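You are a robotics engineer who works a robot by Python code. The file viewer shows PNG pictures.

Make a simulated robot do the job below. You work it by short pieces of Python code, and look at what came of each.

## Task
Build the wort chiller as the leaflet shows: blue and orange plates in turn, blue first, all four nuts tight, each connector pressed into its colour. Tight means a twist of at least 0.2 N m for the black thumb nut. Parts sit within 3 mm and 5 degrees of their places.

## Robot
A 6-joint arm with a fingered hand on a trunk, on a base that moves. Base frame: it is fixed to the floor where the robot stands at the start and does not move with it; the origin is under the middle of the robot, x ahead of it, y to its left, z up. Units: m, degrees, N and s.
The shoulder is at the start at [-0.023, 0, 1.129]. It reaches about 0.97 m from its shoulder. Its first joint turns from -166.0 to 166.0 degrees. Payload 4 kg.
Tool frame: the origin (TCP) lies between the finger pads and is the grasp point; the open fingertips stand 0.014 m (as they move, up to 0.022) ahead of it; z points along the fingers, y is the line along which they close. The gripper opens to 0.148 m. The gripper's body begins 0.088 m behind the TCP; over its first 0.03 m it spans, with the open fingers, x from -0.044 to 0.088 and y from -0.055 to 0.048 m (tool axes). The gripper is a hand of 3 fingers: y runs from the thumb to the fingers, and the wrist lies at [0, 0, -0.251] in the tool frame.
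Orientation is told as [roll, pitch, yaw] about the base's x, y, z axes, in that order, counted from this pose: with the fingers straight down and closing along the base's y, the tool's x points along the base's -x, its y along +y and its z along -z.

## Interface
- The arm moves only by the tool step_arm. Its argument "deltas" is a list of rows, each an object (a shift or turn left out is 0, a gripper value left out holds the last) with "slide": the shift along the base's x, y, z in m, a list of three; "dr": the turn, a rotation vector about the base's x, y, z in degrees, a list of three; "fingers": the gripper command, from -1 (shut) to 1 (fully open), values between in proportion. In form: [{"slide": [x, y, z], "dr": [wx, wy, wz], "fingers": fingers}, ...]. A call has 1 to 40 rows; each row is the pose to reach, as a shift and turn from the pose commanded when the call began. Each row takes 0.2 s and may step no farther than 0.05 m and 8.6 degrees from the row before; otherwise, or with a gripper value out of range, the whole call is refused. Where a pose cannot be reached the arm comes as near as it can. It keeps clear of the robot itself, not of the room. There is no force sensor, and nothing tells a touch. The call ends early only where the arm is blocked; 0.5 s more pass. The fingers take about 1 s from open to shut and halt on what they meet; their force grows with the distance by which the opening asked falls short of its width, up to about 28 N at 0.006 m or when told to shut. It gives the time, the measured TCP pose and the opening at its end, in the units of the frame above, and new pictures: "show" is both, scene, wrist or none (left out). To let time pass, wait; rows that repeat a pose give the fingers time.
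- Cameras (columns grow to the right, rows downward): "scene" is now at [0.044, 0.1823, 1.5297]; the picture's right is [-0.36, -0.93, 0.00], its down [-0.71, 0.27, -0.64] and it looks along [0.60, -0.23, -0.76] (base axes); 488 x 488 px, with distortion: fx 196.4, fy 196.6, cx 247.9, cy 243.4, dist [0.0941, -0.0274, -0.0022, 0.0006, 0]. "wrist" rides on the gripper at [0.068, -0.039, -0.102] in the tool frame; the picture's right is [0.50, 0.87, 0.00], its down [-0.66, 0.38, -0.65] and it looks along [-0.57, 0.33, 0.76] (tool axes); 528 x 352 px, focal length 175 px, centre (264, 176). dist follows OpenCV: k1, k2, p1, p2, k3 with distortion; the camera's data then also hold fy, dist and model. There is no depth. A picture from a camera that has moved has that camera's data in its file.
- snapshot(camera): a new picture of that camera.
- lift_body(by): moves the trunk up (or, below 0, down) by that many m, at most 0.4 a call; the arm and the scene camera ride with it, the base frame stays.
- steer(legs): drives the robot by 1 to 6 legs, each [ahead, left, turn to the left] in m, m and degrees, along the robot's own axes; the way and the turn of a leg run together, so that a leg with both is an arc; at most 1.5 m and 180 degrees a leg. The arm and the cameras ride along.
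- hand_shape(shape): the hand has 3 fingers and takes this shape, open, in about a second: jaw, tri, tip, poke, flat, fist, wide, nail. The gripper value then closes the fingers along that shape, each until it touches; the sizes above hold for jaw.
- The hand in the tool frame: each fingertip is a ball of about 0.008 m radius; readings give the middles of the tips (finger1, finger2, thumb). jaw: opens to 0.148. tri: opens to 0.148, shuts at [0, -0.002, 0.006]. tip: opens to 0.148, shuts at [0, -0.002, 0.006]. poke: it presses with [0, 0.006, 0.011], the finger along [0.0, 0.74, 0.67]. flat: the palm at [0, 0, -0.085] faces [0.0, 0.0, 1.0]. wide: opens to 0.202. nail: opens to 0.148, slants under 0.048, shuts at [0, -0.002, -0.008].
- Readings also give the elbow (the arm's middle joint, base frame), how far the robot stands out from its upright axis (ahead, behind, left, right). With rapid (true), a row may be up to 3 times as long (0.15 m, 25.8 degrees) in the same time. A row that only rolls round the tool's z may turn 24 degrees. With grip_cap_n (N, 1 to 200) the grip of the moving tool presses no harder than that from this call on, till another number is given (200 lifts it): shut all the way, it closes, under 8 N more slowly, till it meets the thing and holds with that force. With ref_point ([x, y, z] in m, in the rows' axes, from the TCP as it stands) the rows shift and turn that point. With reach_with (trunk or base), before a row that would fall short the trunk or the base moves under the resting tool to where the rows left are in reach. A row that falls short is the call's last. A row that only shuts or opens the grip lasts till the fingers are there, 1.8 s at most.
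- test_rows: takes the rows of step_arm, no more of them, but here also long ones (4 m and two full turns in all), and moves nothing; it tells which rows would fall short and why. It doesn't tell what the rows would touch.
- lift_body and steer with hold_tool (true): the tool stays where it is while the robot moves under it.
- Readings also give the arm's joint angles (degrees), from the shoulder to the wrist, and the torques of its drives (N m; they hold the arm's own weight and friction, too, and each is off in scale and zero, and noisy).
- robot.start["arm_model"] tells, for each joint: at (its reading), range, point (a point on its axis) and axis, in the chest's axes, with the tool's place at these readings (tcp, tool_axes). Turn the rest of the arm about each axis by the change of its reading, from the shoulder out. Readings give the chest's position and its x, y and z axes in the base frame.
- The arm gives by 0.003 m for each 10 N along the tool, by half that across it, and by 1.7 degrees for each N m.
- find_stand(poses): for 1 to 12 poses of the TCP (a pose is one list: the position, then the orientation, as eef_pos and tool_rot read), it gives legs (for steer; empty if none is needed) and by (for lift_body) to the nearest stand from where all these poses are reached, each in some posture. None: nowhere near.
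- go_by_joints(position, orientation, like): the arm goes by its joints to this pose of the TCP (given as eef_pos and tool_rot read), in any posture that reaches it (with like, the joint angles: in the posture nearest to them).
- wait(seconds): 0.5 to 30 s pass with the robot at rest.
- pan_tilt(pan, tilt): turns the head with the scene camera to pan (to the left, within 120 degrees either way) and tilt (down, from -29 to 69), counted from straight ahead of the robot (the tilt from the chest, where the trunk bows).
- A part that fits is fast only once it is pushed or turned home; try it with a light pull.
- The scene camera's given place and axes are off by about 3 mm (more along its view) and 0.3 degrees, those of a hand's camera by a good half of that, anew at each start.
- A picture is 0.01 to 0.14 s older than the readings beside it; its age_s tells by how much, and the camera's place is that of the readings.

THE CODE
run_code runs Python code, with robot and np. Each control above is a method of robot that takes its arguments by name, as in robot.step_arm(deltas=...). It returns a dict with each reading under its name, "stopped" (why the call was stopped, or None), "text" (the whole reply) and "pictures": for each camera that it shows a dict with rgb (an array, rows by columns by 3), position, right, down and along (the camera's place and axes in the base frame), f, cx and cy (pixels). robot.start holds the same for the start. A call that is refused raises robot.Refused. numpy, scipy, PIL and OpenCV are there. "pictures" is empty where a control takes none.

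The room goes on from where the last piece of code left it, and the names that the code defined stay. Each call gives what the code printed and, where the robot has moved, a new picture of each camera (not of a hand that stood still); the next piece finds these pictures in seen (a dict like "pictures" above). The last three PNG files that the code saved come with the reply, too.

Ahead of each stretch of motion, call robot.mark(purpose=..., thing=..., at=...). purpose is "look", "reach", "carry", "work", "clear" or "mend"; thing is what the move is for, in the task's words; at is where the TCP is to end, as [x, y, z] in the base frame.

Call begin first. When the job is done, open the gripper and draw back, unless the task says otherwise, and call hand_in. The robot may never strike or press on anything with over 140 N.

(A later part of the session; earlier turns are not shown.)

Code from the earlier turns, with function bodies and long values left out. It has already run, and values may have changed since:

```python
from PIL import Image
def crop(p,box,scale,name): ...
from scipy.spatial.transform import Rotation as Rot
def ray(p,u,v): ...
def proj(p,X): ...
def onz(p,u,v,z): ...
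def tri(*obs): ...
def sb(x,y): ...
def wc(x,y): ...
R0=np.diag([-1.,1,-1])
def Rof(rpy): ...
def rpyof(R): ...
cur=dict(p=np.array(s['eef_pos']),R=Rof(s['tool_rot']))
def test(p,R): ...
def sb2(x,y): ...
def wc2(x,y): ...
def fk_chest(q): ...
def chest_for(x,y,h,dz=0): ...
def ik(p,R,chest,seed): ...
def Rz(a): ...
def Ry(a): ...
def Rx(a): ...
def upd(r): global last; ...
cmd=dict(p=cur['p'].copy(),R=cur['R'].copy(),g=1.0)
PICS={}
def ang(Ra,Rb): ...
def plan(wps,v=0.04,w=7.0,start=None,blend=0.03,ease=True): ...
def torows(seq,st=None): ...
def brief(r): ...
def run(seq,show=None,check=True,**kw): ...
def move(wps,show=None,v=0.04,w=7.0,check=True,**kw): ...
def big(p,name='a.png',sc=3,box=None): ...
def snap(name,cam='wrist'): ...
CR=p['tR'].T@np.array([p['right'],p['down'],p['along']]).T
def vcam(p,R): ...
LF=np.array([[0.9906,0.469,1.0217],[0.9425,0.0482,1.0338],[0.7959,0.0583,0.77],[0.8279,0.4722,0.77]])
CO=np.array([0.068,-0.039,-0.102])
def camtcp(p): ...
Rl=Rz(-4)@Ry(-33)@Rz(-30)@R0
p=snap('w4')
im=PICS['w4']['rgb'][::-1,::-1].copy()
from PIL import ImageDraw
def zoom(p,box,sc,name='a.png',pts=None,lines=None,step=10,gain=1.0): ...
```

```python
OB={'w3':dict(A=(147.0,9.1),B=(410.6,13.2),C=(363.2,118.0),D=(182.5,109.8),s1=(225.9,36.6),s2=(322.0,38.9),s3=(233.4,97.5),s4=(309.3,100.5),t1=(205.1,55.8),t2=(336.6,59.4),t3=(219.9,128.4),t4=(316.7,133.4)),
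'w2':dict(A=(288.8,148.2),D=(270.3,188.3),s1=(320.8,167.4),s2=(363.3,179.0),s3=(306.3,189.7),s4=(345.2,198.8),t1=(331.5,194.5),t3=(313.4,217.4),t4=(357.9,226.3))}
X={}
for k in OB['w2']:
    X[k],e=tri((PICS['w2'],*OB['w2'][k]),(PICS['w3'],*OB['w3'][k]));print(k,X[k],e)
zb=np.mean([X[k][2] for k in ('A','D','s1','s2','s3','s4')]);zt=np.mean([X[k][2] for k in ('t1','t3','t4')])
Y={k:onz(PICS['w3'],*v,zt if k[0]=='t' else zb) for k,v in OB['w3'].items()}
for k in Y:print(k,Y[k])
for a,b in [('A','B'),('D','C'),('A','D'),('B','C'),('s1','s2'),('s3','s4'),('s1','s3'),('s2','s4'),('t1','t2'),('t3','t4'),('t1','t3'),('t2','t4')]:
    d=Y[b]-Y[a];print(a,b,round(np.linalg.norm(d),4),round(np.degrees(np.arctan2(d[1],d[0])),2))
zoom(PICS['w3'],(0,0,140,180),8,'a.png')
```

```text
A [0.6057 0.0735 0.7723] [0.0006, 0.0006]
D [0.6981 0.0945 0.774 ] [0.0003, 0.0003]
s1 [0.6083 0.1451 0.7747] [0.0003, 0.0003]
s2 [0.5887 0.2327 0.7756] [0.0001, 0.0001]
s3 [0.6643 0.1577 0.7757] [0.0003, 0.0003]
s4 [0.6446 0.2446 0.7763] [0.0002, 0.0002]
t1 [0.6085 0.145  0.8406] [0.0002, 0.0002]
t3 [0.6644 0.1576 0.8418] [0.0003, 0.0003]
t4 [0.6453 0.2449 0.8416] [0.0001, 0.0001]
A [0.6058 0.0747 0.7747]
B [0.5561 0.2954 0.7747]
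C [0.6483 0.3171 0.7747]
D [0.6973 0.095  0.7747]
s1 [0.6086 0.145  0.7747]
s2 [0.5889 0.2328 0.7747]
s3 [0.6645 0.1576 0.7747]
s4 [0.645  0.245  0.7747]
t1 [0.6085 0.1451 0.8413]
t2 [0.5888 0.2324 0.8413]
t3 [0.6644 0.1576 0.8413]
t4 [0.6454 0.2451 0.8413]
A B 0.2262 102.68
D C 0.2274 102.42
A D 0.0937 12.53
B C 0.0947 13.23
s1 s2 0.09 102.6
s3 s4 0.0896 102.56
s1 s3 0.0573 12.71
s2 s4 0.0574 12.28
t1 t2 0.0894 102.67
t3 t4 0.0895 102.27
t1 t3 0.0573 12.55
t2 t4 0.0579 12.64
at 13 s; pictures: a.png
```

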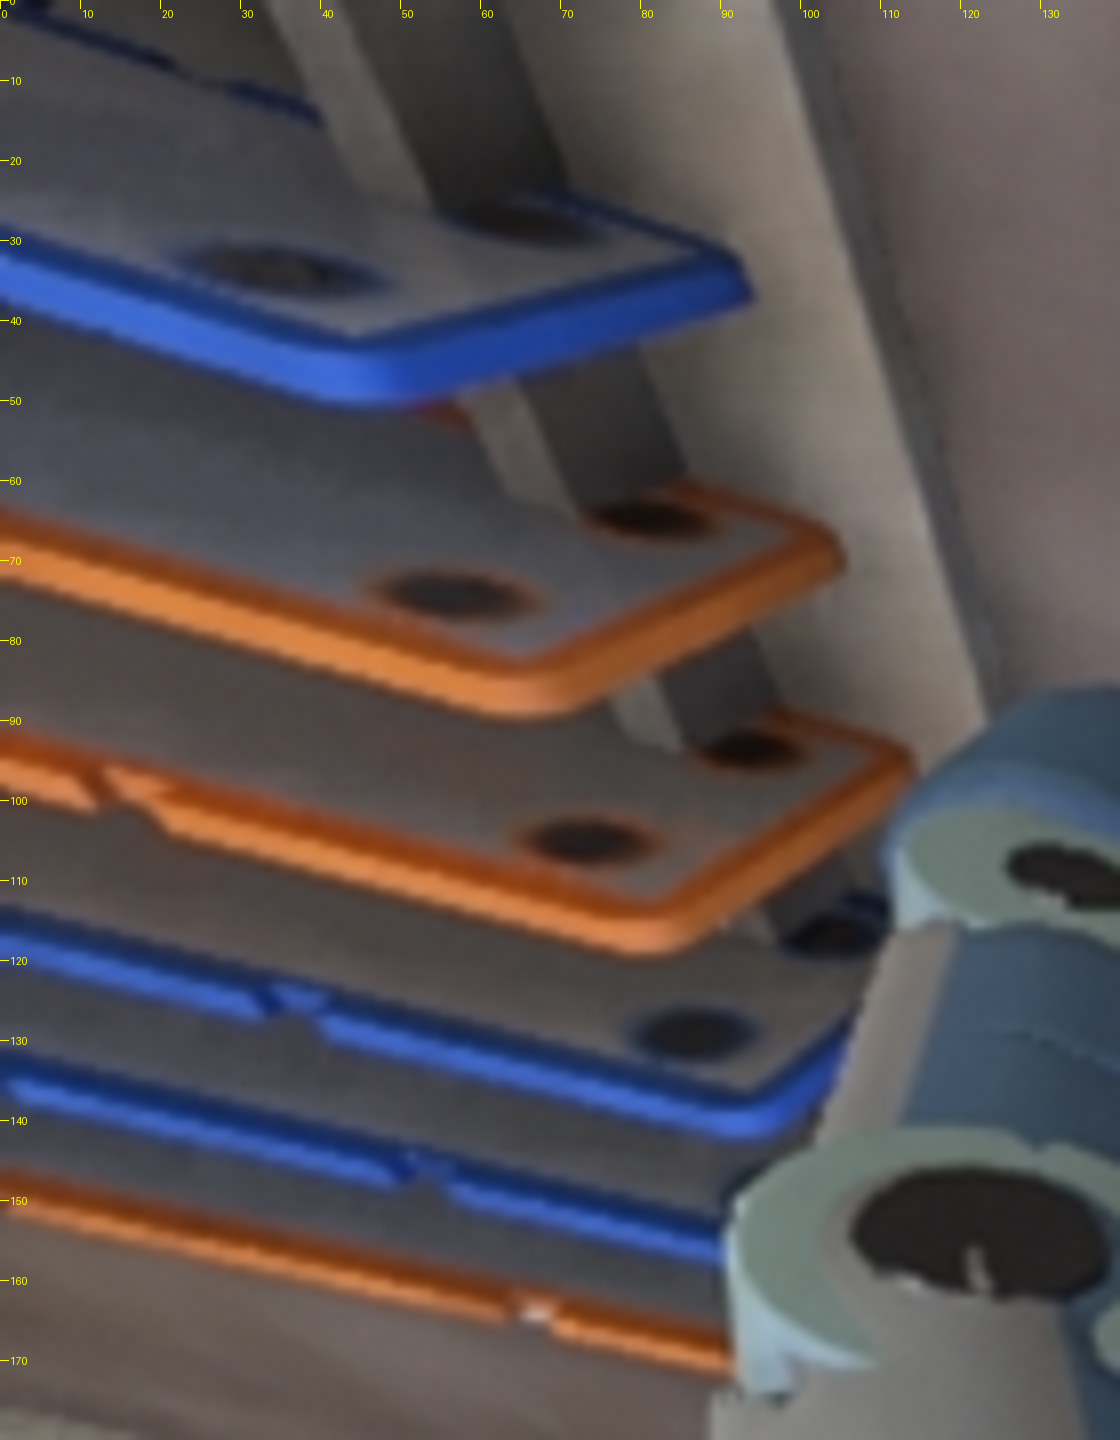

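```python
w2,w3,w4=PICS['w2'],PICS['w3'],PICS['w4']
c2=lambda x,y:(w2,40+x/5,y/5)
H={}
for n,a,b in [(5,(976,780),(34.5,33.8)),(6,(929,851),(56.5,74.3)),(7,(886,913),(73.2,105.3)),(8,(849,971),(86.7,129.2))]:
    H[n],e=tri(c2(*a),(w3,*b));print('hole',n,H[n],e)
for n,a,b in [(7,(741,885),(15.5,98)),(8,(711,952),(36.5,124.8)),(9,(683,1003),(53.5,145.5)),(10,(656,1052),(67,164))]:
    print('notch floor',n,*tri(c2(*a),(w3,*b)))
d=H[8]-H[5];print(np.linalg.norm(d)/3,np.degrees(np.arctan2(d[1],d[0])))
RN=np.array([d[0],d[1],0]);RN/=np.linalg.norm(RN);RL=np.array([-RN[1],RN[0],0])
def onplane(p,u,v,X0,n):
    o,dd=ray(p,u,v);return o+dd*((X0-o)@n)/(dd@n)
def loc(X,O):return ((X-O)@RL*1000).round(1),((X-O)[2]*1000).round(1)
for n,pts in [(5,[(w3,65.5,28.3),c2(255,403),(w3,45,42),(w3,88,32)]),(6,[(w3,81.5,64.8),c2(247,527),(w3,66,82.5),(w3,99,66)]),(7,[(w3,93.4,93.7),c2(248,635)])]:
    print(n,[loc(onplane(*q,H[n],RN),H[n]) for q in pts])
zoom(w2,(50,0,190,110),10,'a.png');zoom(w2,(190,30,320,180),9,'b.png')
```

```text
hole 5 [ 0.6369 -0.0034  0.811 ] [0.0001, 0.0001]
hole 6 [ 0.6685 -0.0052  0.811 ] [0.0001, 0.0001]
hole 7 [ 0.7005 -0.0076  0.8107] [0.0003, 0.0003]
hole 8 [ 0.7323 -0.0092  0.8109] [0.0002, 0.0002]
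notch floor 7 [ 0.6991 -0.0512  0.8224] [0.0002, 0.0002]
notch floor 8 [ 0.7307 -0.0521  0.8234] [0.0008, 0.0008]
notch floor 9 [ 0.7628 -0.0547  0.822 ] [0.0005, 0.0005]
notch floor 10 [ 0.7967 -0.0575  0.8218] [0.0002, 0.0002]
0.03186937243890375 -3.4903850098302165
5 [(np.float64(0.9), np.float64(-29.4)), (np.float64(-176.3), np.float64(-2.2)), (np.float64(13.6), np.float64(7.8)), (np.float64(14.2), np.float64(-37.7))]
6 [(np.float64(0.7), np.float64(-29.9)), (np.float64(-176.8), np.float64(-1.1)), (np.float64(14.2), np.float64(8.6)), (np.float64(12.1), np.float64(-38.4))]
7 [(np.float64(0.3), np.float64(-29.7)), (np.float64(-175.9), np.float64(-0.7))]
at 13 s; pictures: a.png, b.png
```

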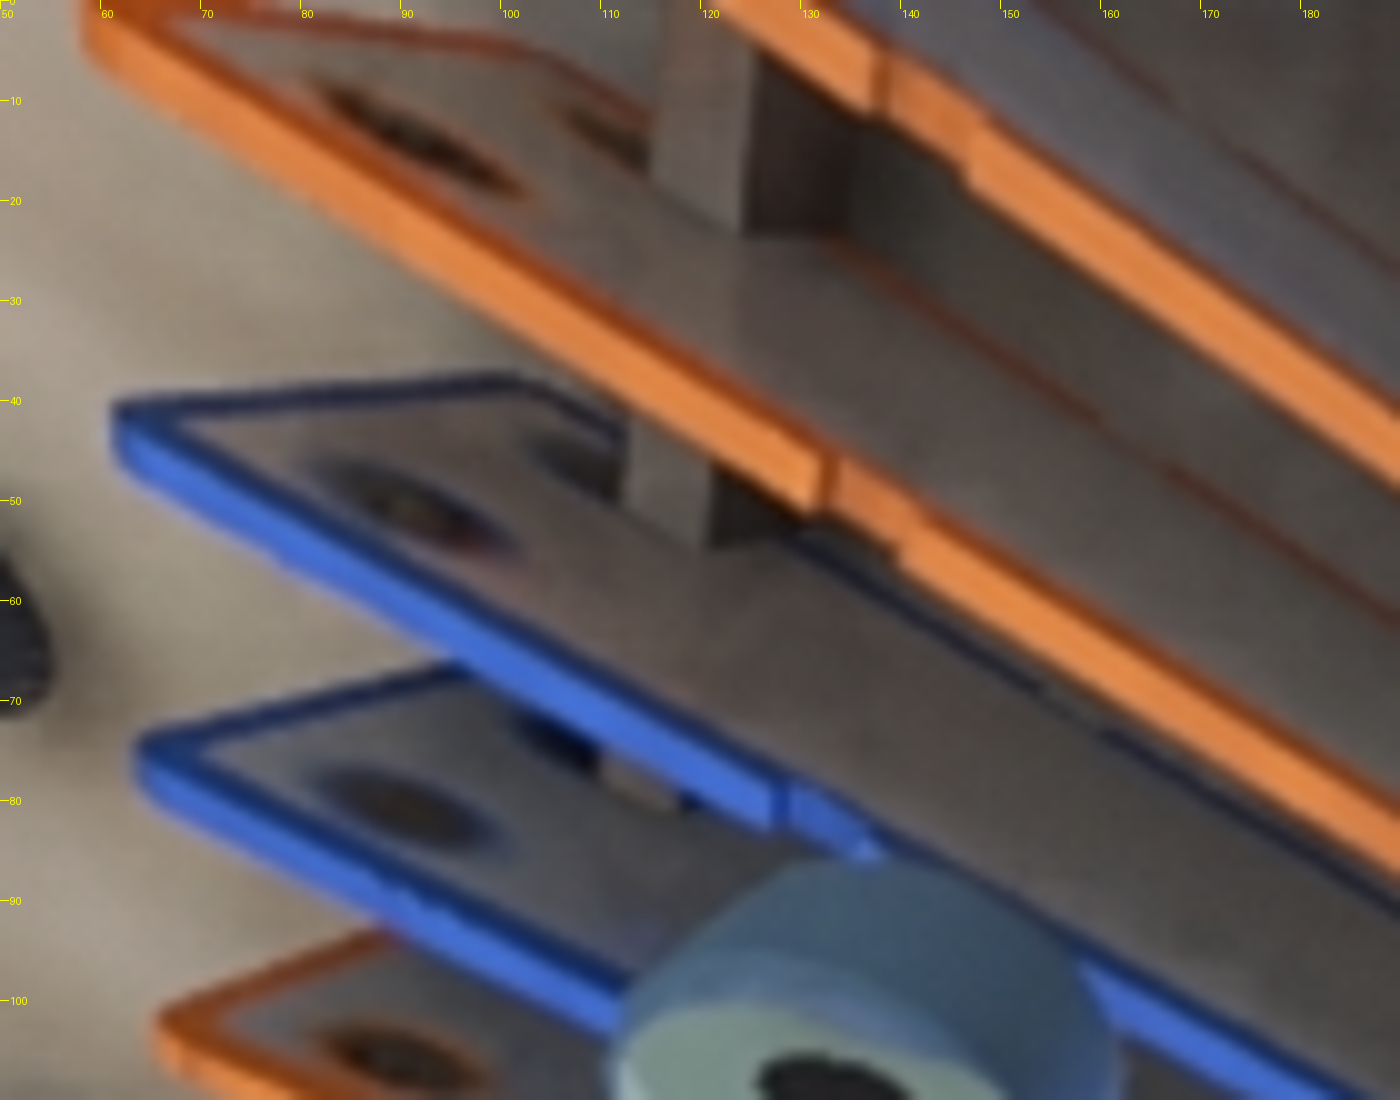

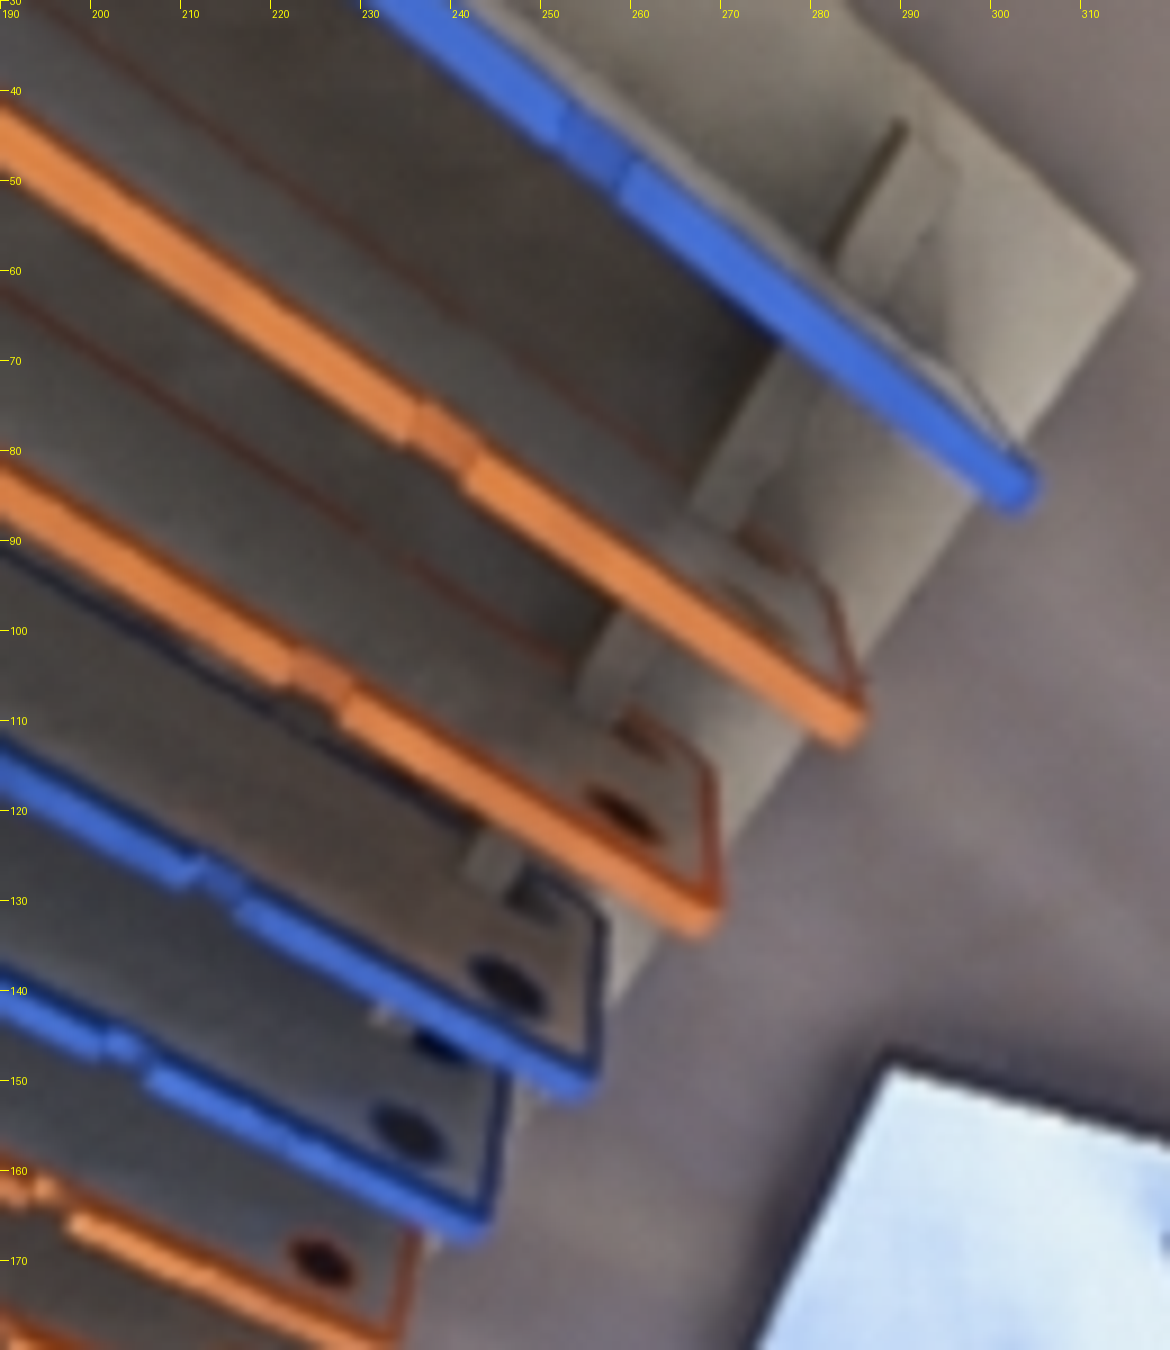

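```python
def chest_now(): return np.array(last['chest position']),np.array(last['chest axes']).T
print(chest_now(),last['robot x, y, heading'])
BC=np.array([0.6268,0.1951,0.7750]);BH=12.55
BN=Rz(BH)@np.array([1.,0,0]);BL=Rz(BH)@np.array([0,1.,0])
RH=-3.6
def pcen(n): return np.array([0.6369,-0.0034,0.7962])-0.0882*RL+RN*(0.0021+(n-5)*0.03195)
print([pcen(n) for n in (1,10)])
def qpath(seq,ch,seed):
    Q=[];q=np.array(seed,float)
    for p,R,g in seq:
        q,e=ik(p,R,ch,q);Q.append(np.r_[q,e])
    return np.array(Q)
for st in [None,(0.135,-0.2,-6),(0.125,-0.28,-6)]:
  ch=chest_now() if st is None else chest_for(*st)
  print('stand',st)
  for n in (1,10):
    pk=pcen(n)+[0,0,0.026]
    for name,yw in (('thumb far/up',90),('thumb near/down',-90)):
        Rp=Rof([0,0,RH+yw]);Rq=Rz(BH)@Ry(-65)@Rof([0,0,yw]);pl=BC-0.024*BN+[0,0,0.025]
        q,e=ik(pk,Rp,ch,[0,40,100,0,40,-170 if yw>0 else 10])
        seq=plan([(pk+[0,0,0.08],Rp),(pl+[0,0,0.1],Rq),(pl,Rq)],start=dict(p=pk,R=Rp,g=0))
        Q=qpath(seq,ch,q)
        print(n,name,q.round(0),round(e,1),'->',Q[-1].round(0),'min',Q.min(0)[3:6].round(0),'max',Q.max(0)[3:6].round(0),'step',np.abs(np.diff(Q,axis=0)).max().round(0))
```

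```text
(array([ 0.094 , -0.1068,  1.1324]), array([[ 0.9875,  0.0919,  0.1283],
       [-0.0912,  0.9958, -0.0118],
       [-0.1288, -0.0001,  0.9917]])) [0.1446, -0.1138, -5.5]
[array([ 0.5061, -0.0838,  0.7962]), array([ 0.7931, -0.1013,  0.7962])]
stand None
1 thumb far/up [  -9.   31.  128.   -5.   14. -168.] 0.0 -> [ -46.   60.  121. -151.   73.   -2.    0.] min [-151.    7. -170.] max [-3. 73. -2.] step 78.0
1 thumb near/down [ -9.  31. 128.  -5.  14.  12.] 0.0 -> [ -46.   60.  121. -151.   73.  178.    0.] min [-151.    7.   10.] max [ -3.  73. 178.] step 78.0
10 thumb far/up [  -6.   61.   56.   -1.   56. -175.] 0.0 -> [ -46.   60.  121. -151.   73.   -2.    0.] min [-152.    7. -175.] max [-1. 73. -2.] step 85.0
10 thumb near/down [-6. 61. 56. -1. 56.  5.] 0.0 -> [ -46.   60.  121. -151.   73.  178.    0.] min [-152.    7.    5.] max [ -1.  73. 178.] step 85.0
stand (0.135, -0.2, -6)
1 thumb far/up [ -22.   33.  122.   -9.   18. -152.] 0.0 -> [ -54.   62.  108. -141.   64.   -9.    0.] min [-141.   13. -155.] max [-6. 64. -9.] step 39.0
1 thumb near/down [-22.  33. 122.  -9.  18.  28.] 0.0 -> [ -54.   62.  108. -141.   64.  171.    0.] min [-141.   13.   25.] max [ -6.  64. 171.] step 39.0
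10 thumb far/up [ -14.   65.   47.   -2.   61. -168.] 0.0 -> [ -54.   62.  108. -141.   64.   -9.    0.] min [-141.   14. -168.] max [-2. 65. -9.] step 50.0
10 thumb near/down [-14.  65.  47.  -2.  61.  12.] 0.0 -> [ -54.   62.  108. -141.   64.  171.    0.] min [-141.   14.   12.] max [ -2.  65. 171.] step 50.0
stand (0.125, -0.28, -6)
1 thumb far/up [ -31.   36.  115.  -10.   23. -142.] 0.0 -> [ -59.   66.   93. -131.   57.  -19.    0.] min [-131.   19. -144.] max [ -8.  57. -19.] step 24.0
1 thumb near/down [-31.  36. 115. -10.  23.  38.] 0.0 -> [ -59.   66.   93. -131.   57.  161.    0.] min [-131.   19.   36.] max [ -8.  57. 161.] step 24.0
10 thumb far/up [ -20.   74.   29.   -3.   70. -162.] 0.0 -> [ -59.   66.   93. -131.   57.  -19.    0.] min [-131.   19. -162.] max [ -3.  74. -19.] step 32.0
10 thumb near/down [-20.  74.  29.  -3.  70.  18.] 0.0 -> [ -59.   66.   93. -131.   57.  161.    0.] min [-131.   19.   18.] max [ -3.  74. 161.] step 32.0
at 13 s; pictures: none, as the robot has not moved
```

```python
robot.mark(purpose='reach',thing='first blue plate',at=[0.58,0.08,0.92])
r=move([([0.58,0.08,0.92],Rof([0,0,-25]),-0.68)])
print(r['fingertips'])
p=snap('w5');print(camtcp(p)[0]);zoom(p,(0,0,528,352),3,step=50)
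p=snap('s5','scene');zoom(p,(150,220,250,330),9,'b.png')
```

```text
t=15.3 p=[0.5797, 0.0793, 0.9205] rot=[0.3, 0.1, -24.8] gap=0.0353 q=[-28.2, 28.3, 0.0, 105.8, -5.1, 39.3, -38.6] stopped=None err mm [-0.3 -0.7  0.5] deg 0.37
[[0.0202, 0.0129, 0.0057], [-0.0211, 0.0118, 0.0061], [-0.0002, -0.0305, 0.0064]]
[0.5796 0.0795 0.9196]
at 15 s; pictures: scene, wrist, a.png, b.png
```

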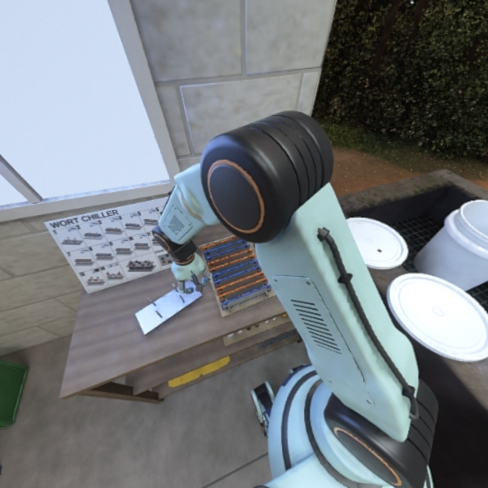

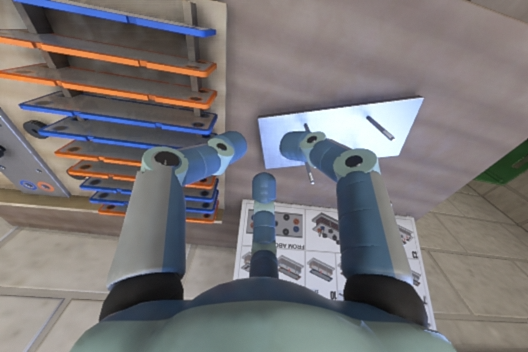

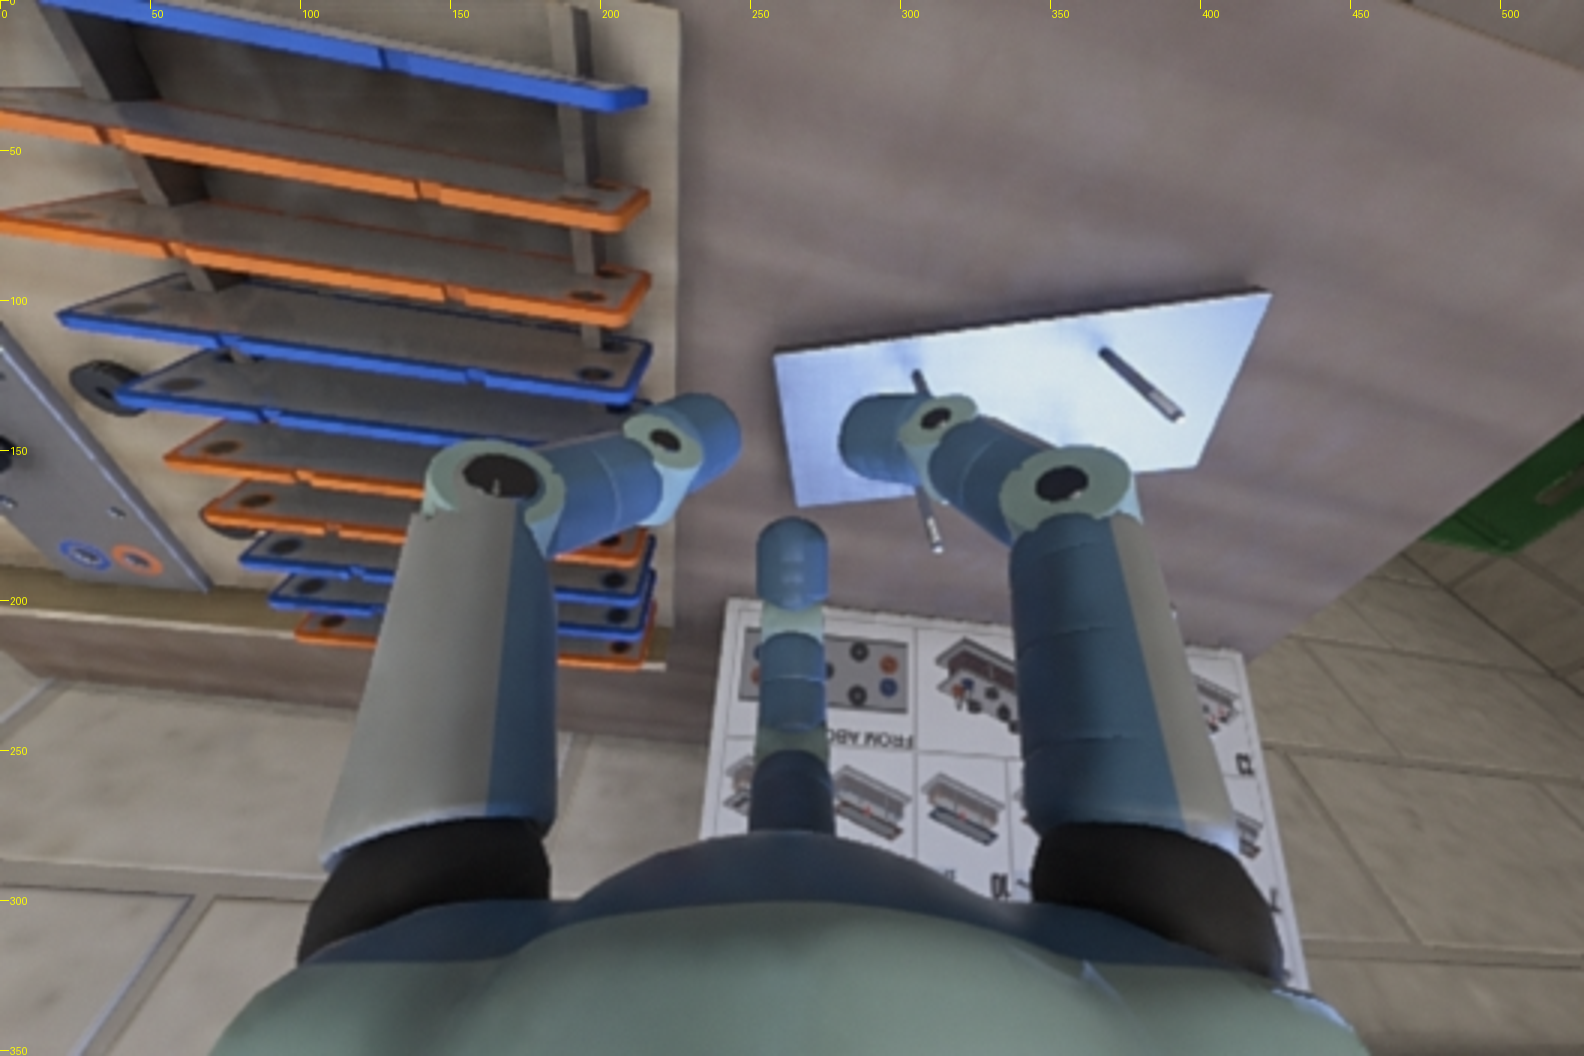

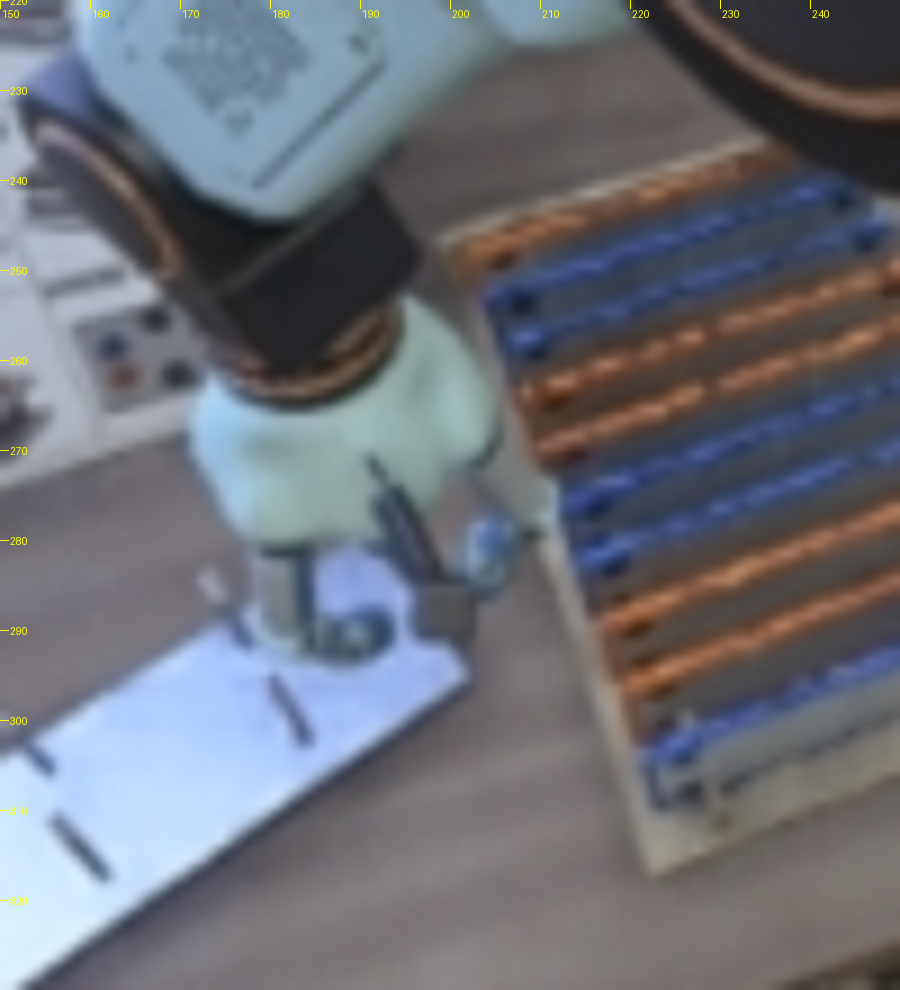

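```python
print(last['text'])
TC=vcam(np.zeros(3),np.eye(3))
print('tips proj',proj(TC,np.array(last['fingertips'])))
def fpt(u,v,az,off):
    e=np.array([np.cos(np.radians(az)),np.sin(np.radians(az)),0]);n=np.array([-e[1],e[0],0])
    if n@CO<0:n=-n
    Xp=onplane(TC,u,v,n*off,n);return (round(Xp@e*1000,1),round(Xp[2]*1000,1))
print('thumb',[fpt(*q,-90,o) for q,o in [((222,146.7),0.007),((167,158.5),0.008)]],'open',[fpt(*q,-90,o) for q,o in [((133.5,109.5),0.007),((123,154),0.008)]])
print('f1',[fpt(*q,30,o) for q,o in [((312,139),0.007),((354,161),0.008)]],'open',[fpt(*q,30,o) for q,o in [((392.6,109.8),0.007),((406,155.5),0.008)]])
zoom(PICS['w5'],(190,110,340,220),9,'a.png',pts=proj(TC,np.array(last['fingertips'])))
```

```text
time: 15.3
eef_pos: [0.5797, 0.0793, 0.9205]
tool_rot: [0.3, 0.1, -24.8]
finger_gap: 0.0353
shape: jaw
fingertips: [[0.0202, 0.0129, 0.0057], [-0.0211, 0.0118, 0.0061], [-0.0002, -0.0305, 0.0064]]
joint angles: [-28.2, 28.3, 0.0, 105.8, -5.1, 39.3, -38.6]
joint torques: [-2.1, -17.54, -0.74, -5.43, -0.01, 0.15, -0.04]
elbow: [0.3561, -0.032, 1.4095]
joints allow a turn about the tool's z of: [210.0, -130.0]
trunk travel left (down, up): [-0.278, 0.039]
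robot x, y, heading: [0.1446, -0.1137, -5.5]
stands out: [0.478, 0.276, 0.355, 0.26]
chest position: [0.094, -0.1068, 1.1324]
chest axes: [[0.9875, -0.0912, -0.1288], [0.0919, 0.9958, 0.0], [0.1283, -0.0118, 0.9917]]
head pan, tilt: [-21.1, 49.9]
tips proj [[293.0909 149.0064]
 [263.0566 184.1272]
 [225.9571 143.3715]]
thumb [(np.float64(33.0), np.float64(-10.4)), (np.float64(53.6), np.float64(-38.7))] open [(np.float64(79.8), np.float64(-13.4)), (np.float64(67.2), np.float64(-45.4))]
f1 [(np.float64(38.6), np.float64(-5.6)), (np.float64(51.4), np.float64(-38.6))] open [(np.float64(79.8), np.float64(-12.7)), (np.float64(67.7), np.float64(-46.3))]
at 15 s; pictures: a.png
```

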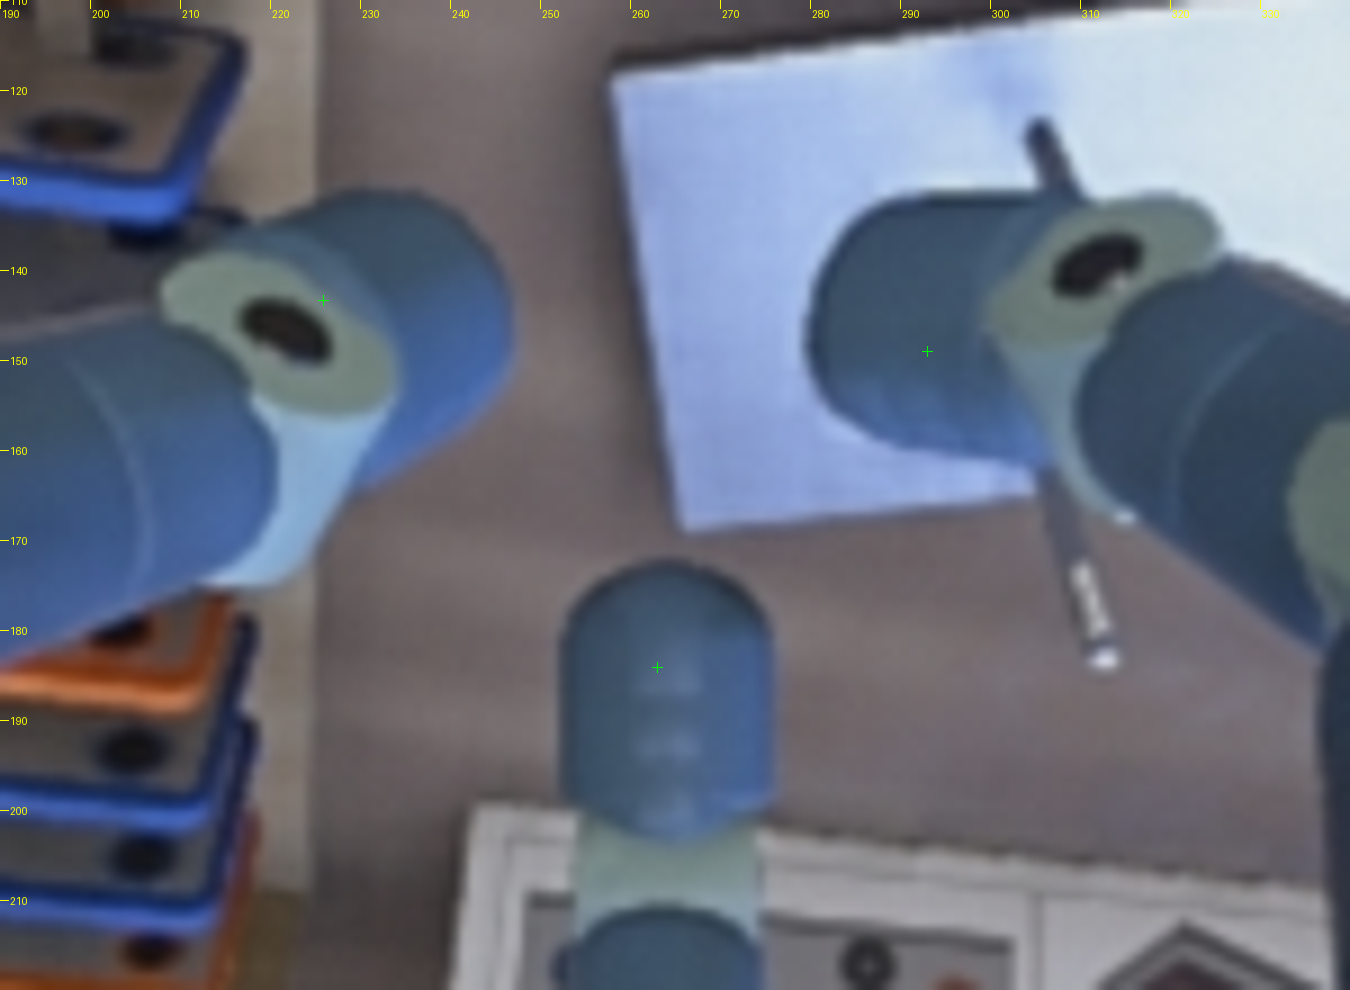

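```python
r=robot.snapshot(camera='wrist');print(r['text'],r.keys())
r=robot.test_rows(deltas=[dict(slide=[0,0,0])]);print(r['text'])
p=snap('w5b');print(p['age_s'],p['position'],PICS['w5']['position'])
zoom(p,(190,110,340,220),9,'a.png')
```

```text
taken dict_keys(['stopped', 'text', 'taken', 'pictures'])
every row is in reach
fingertips at the last pose, as now bent (base frame): [[0.569, 0.097, 0.914], [0.602, 0.082, 0.914], [0.571, 0.06, 0.914]]
0.035 [0.5015 0.0722 1.0216] [0.5015 0.0722 1.0216]
at 15 s; pictures: scene, wrist, a.png
```

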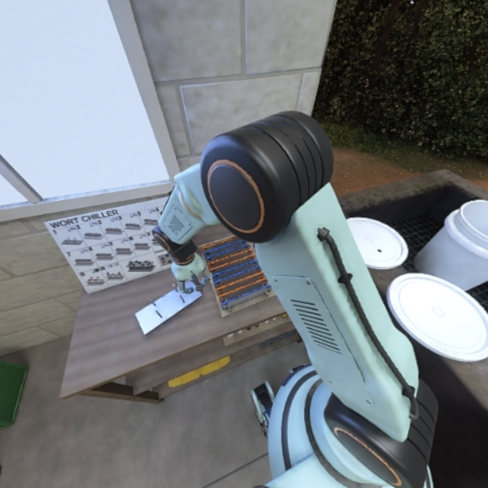

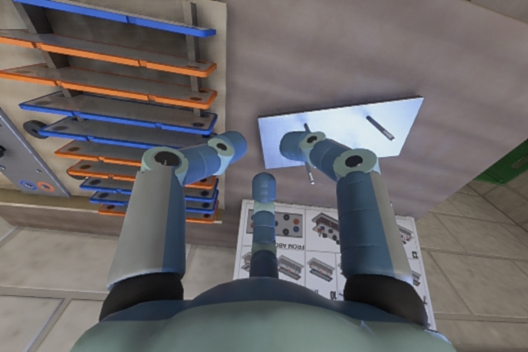

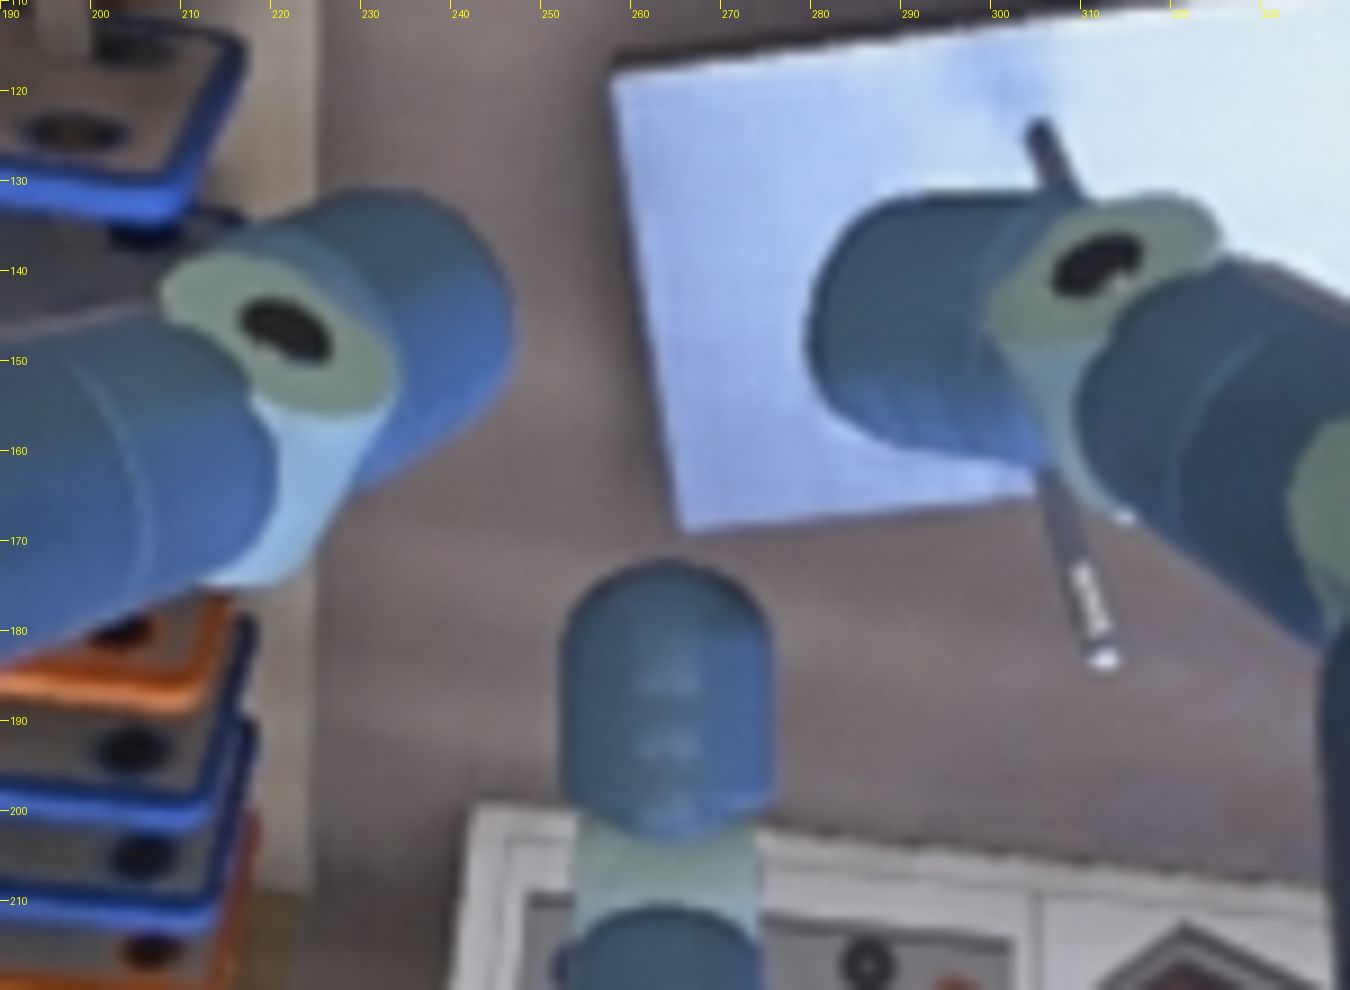

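```python
def steer(legs,**kw):
    b0=np.array(last['robot x, y, heading']);r=upd(robot.steer(legs=legs,**kw));b1=np.array(r['robot x, y, heading'])
    if not kw.get('hold_tool'):
        Rr=Rz(b1[2]-b0[2]);pn=np.r_[b1[:2],0]+Rr@(cmd['p']-np.r_[b0[:2],0])
        cmd['p']=(pn+cur['p'])/2;cmd['R']=Rr@cmd['R']
    print(b1,brief(r),((cur['p']-cmd['p'])*1000).round(1),ang(cur['R'],cmd['R']));return r
robot.mark(purpose='reach',thing='first blue plate',at=[0.51,-0.084,0.86])
r=steer([[-0.004,-0.095,0]])
if r['stopped']:print(r['text'])
RP=Rof([0,0,RH+90])
pre=pcen(1)+RN*(-0.003)+[0,0,0.065]
r=move([(pre,RP,-0.68)],w=8.0)
p=snap('w6');print(camtcp(p)[0],pre);zoom(p,(0,0,528,352),3,step=50)
```

```text
[ 0.1352 -0.2061 -5.3   ] t=17.3 p=[0.5659, -0.0145, 0.9199] rot=[0.2, 0.1, -24.8] gap=0.0244 q=[-28.3, 28.3, 0.0, 105.8, -5.2, 39.4, -38.4] stopped=None [-2.  -1.8 -0. ] 0.2236067750451273
t=20.6 p=[0.5006, -0.086, 0.861] rot=[0.0, 0.2, 86.2] gap=0.0244 q=[-22.2, 27.3, 0.0, 123.4, -7.5, 22.7, -152.6] stopped=None err mm [-2.5 -2.4 -0.2] deg 0.28
[ 0.5007 -0.0856  0.862 ] [ 0.5031 -0.0836  0.8612]
at 21 s; pictures: scene, wrist, a.png
```

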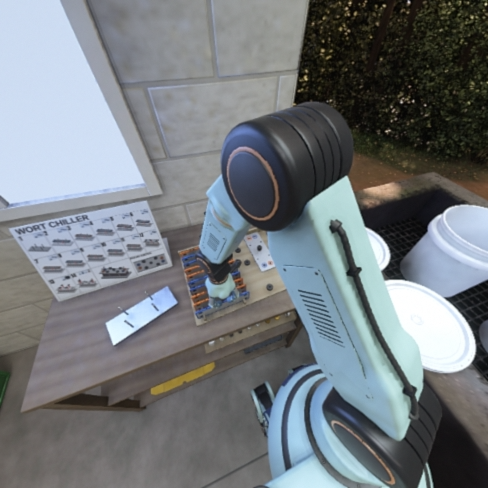

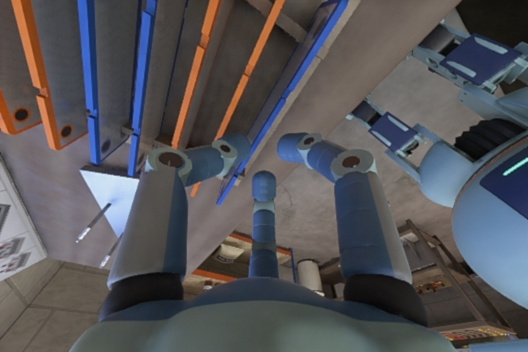

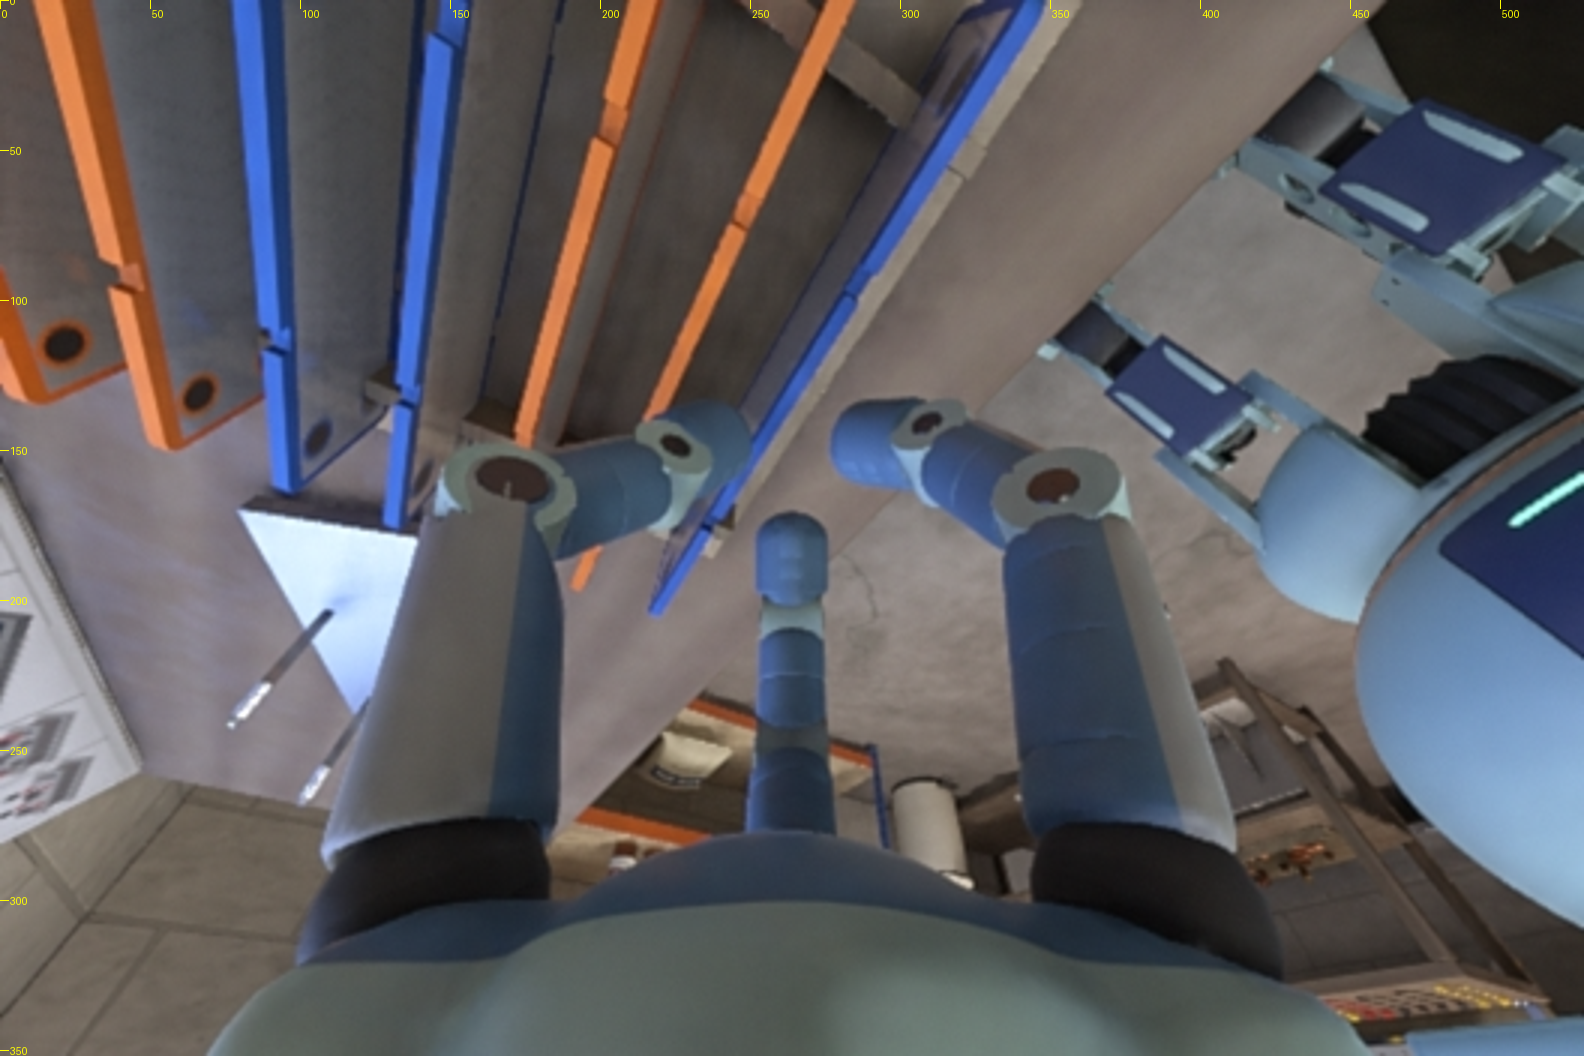

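```python
cmd['p']=cmd['p']+[-0.0023,-0.0021,0];cmd['R']=Rz(-0.2)@cmd['R']
PD=dict(L=0.105,W=0.0277,T=0.00215,nx=0.045,nw=0.0035,nd=0.0022,rc=0.004)
def outline(D=None):
    D=D or PD;L,W,nx,nw,nd,rc=[D[k] for k in('L','W','nx','nw','nd','rc')]
    top=[(-nx-nw,W),(-nx-nw,W-nd),(-nx+nw,W-nd),(-nx+nw,W),(nx-nw,W),(nx-nw,W-nd),(nx+nw,W-nd),(nx+nw,W)]
    arc=[(L-rc+rc*np.sin(t),W-rc+rc*np.cos(t)) for t in np.linspace(0,np.pi/2,4)]
    half=top+arc+[(x,-y) for x,y in arc[::-1]]
    o=half+[(-x,-y) for x,y in half];return np.array(o+[o[0]])
def platelines(c,Rm,D=None):
    D=D or PD;o=outline(D);return [c+np.c_[o,np.full(len(o),s_*D['T'])]@Rm.T for s_ in(-1,1)]
RRACK=np.array([RL,[0,0,1],RN]).T
def studs(c=None,h=None,sx=0.045,sy=0.0287):
    c=BC if c is None else c;h=BH if h is None else h
    return [c+Rz(h)@np.array([a*sy,b*sx,0]) for a,b in[(-1,-1),(-1,1),(1,-1),(1,1)]]
def baselines():
    L=[np.array([q,q+[0,0,0.0665]]) for q in studs()]
    L.append(np.array([BC+Rz(BH)@np.array([a*0.047,b*0.1135,0]) for a,b in[(-1,-1),(-1,1),(1,1),(1,-1),(-1,-1)]]));return L
def pl(p,Ls):
    out=[]
    for L in Ls:
        z=(L-p['position'])@p['along']
        if (z>0.01).all(): out.append(proj(p,L))
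    return out
p=PICS['w6'];Ls=pl(p,[l for n in range(1,8) for l in platelines(pcen(n),RRACK)]+baselines())
zoom(p,(180,0,360,215),7,'a.png',lines=Ls);zoom(p,(0,0,180,280),6,'b.png',lines=Ls)
```

```text
at 21 s; pictures: a.png, b.png
```

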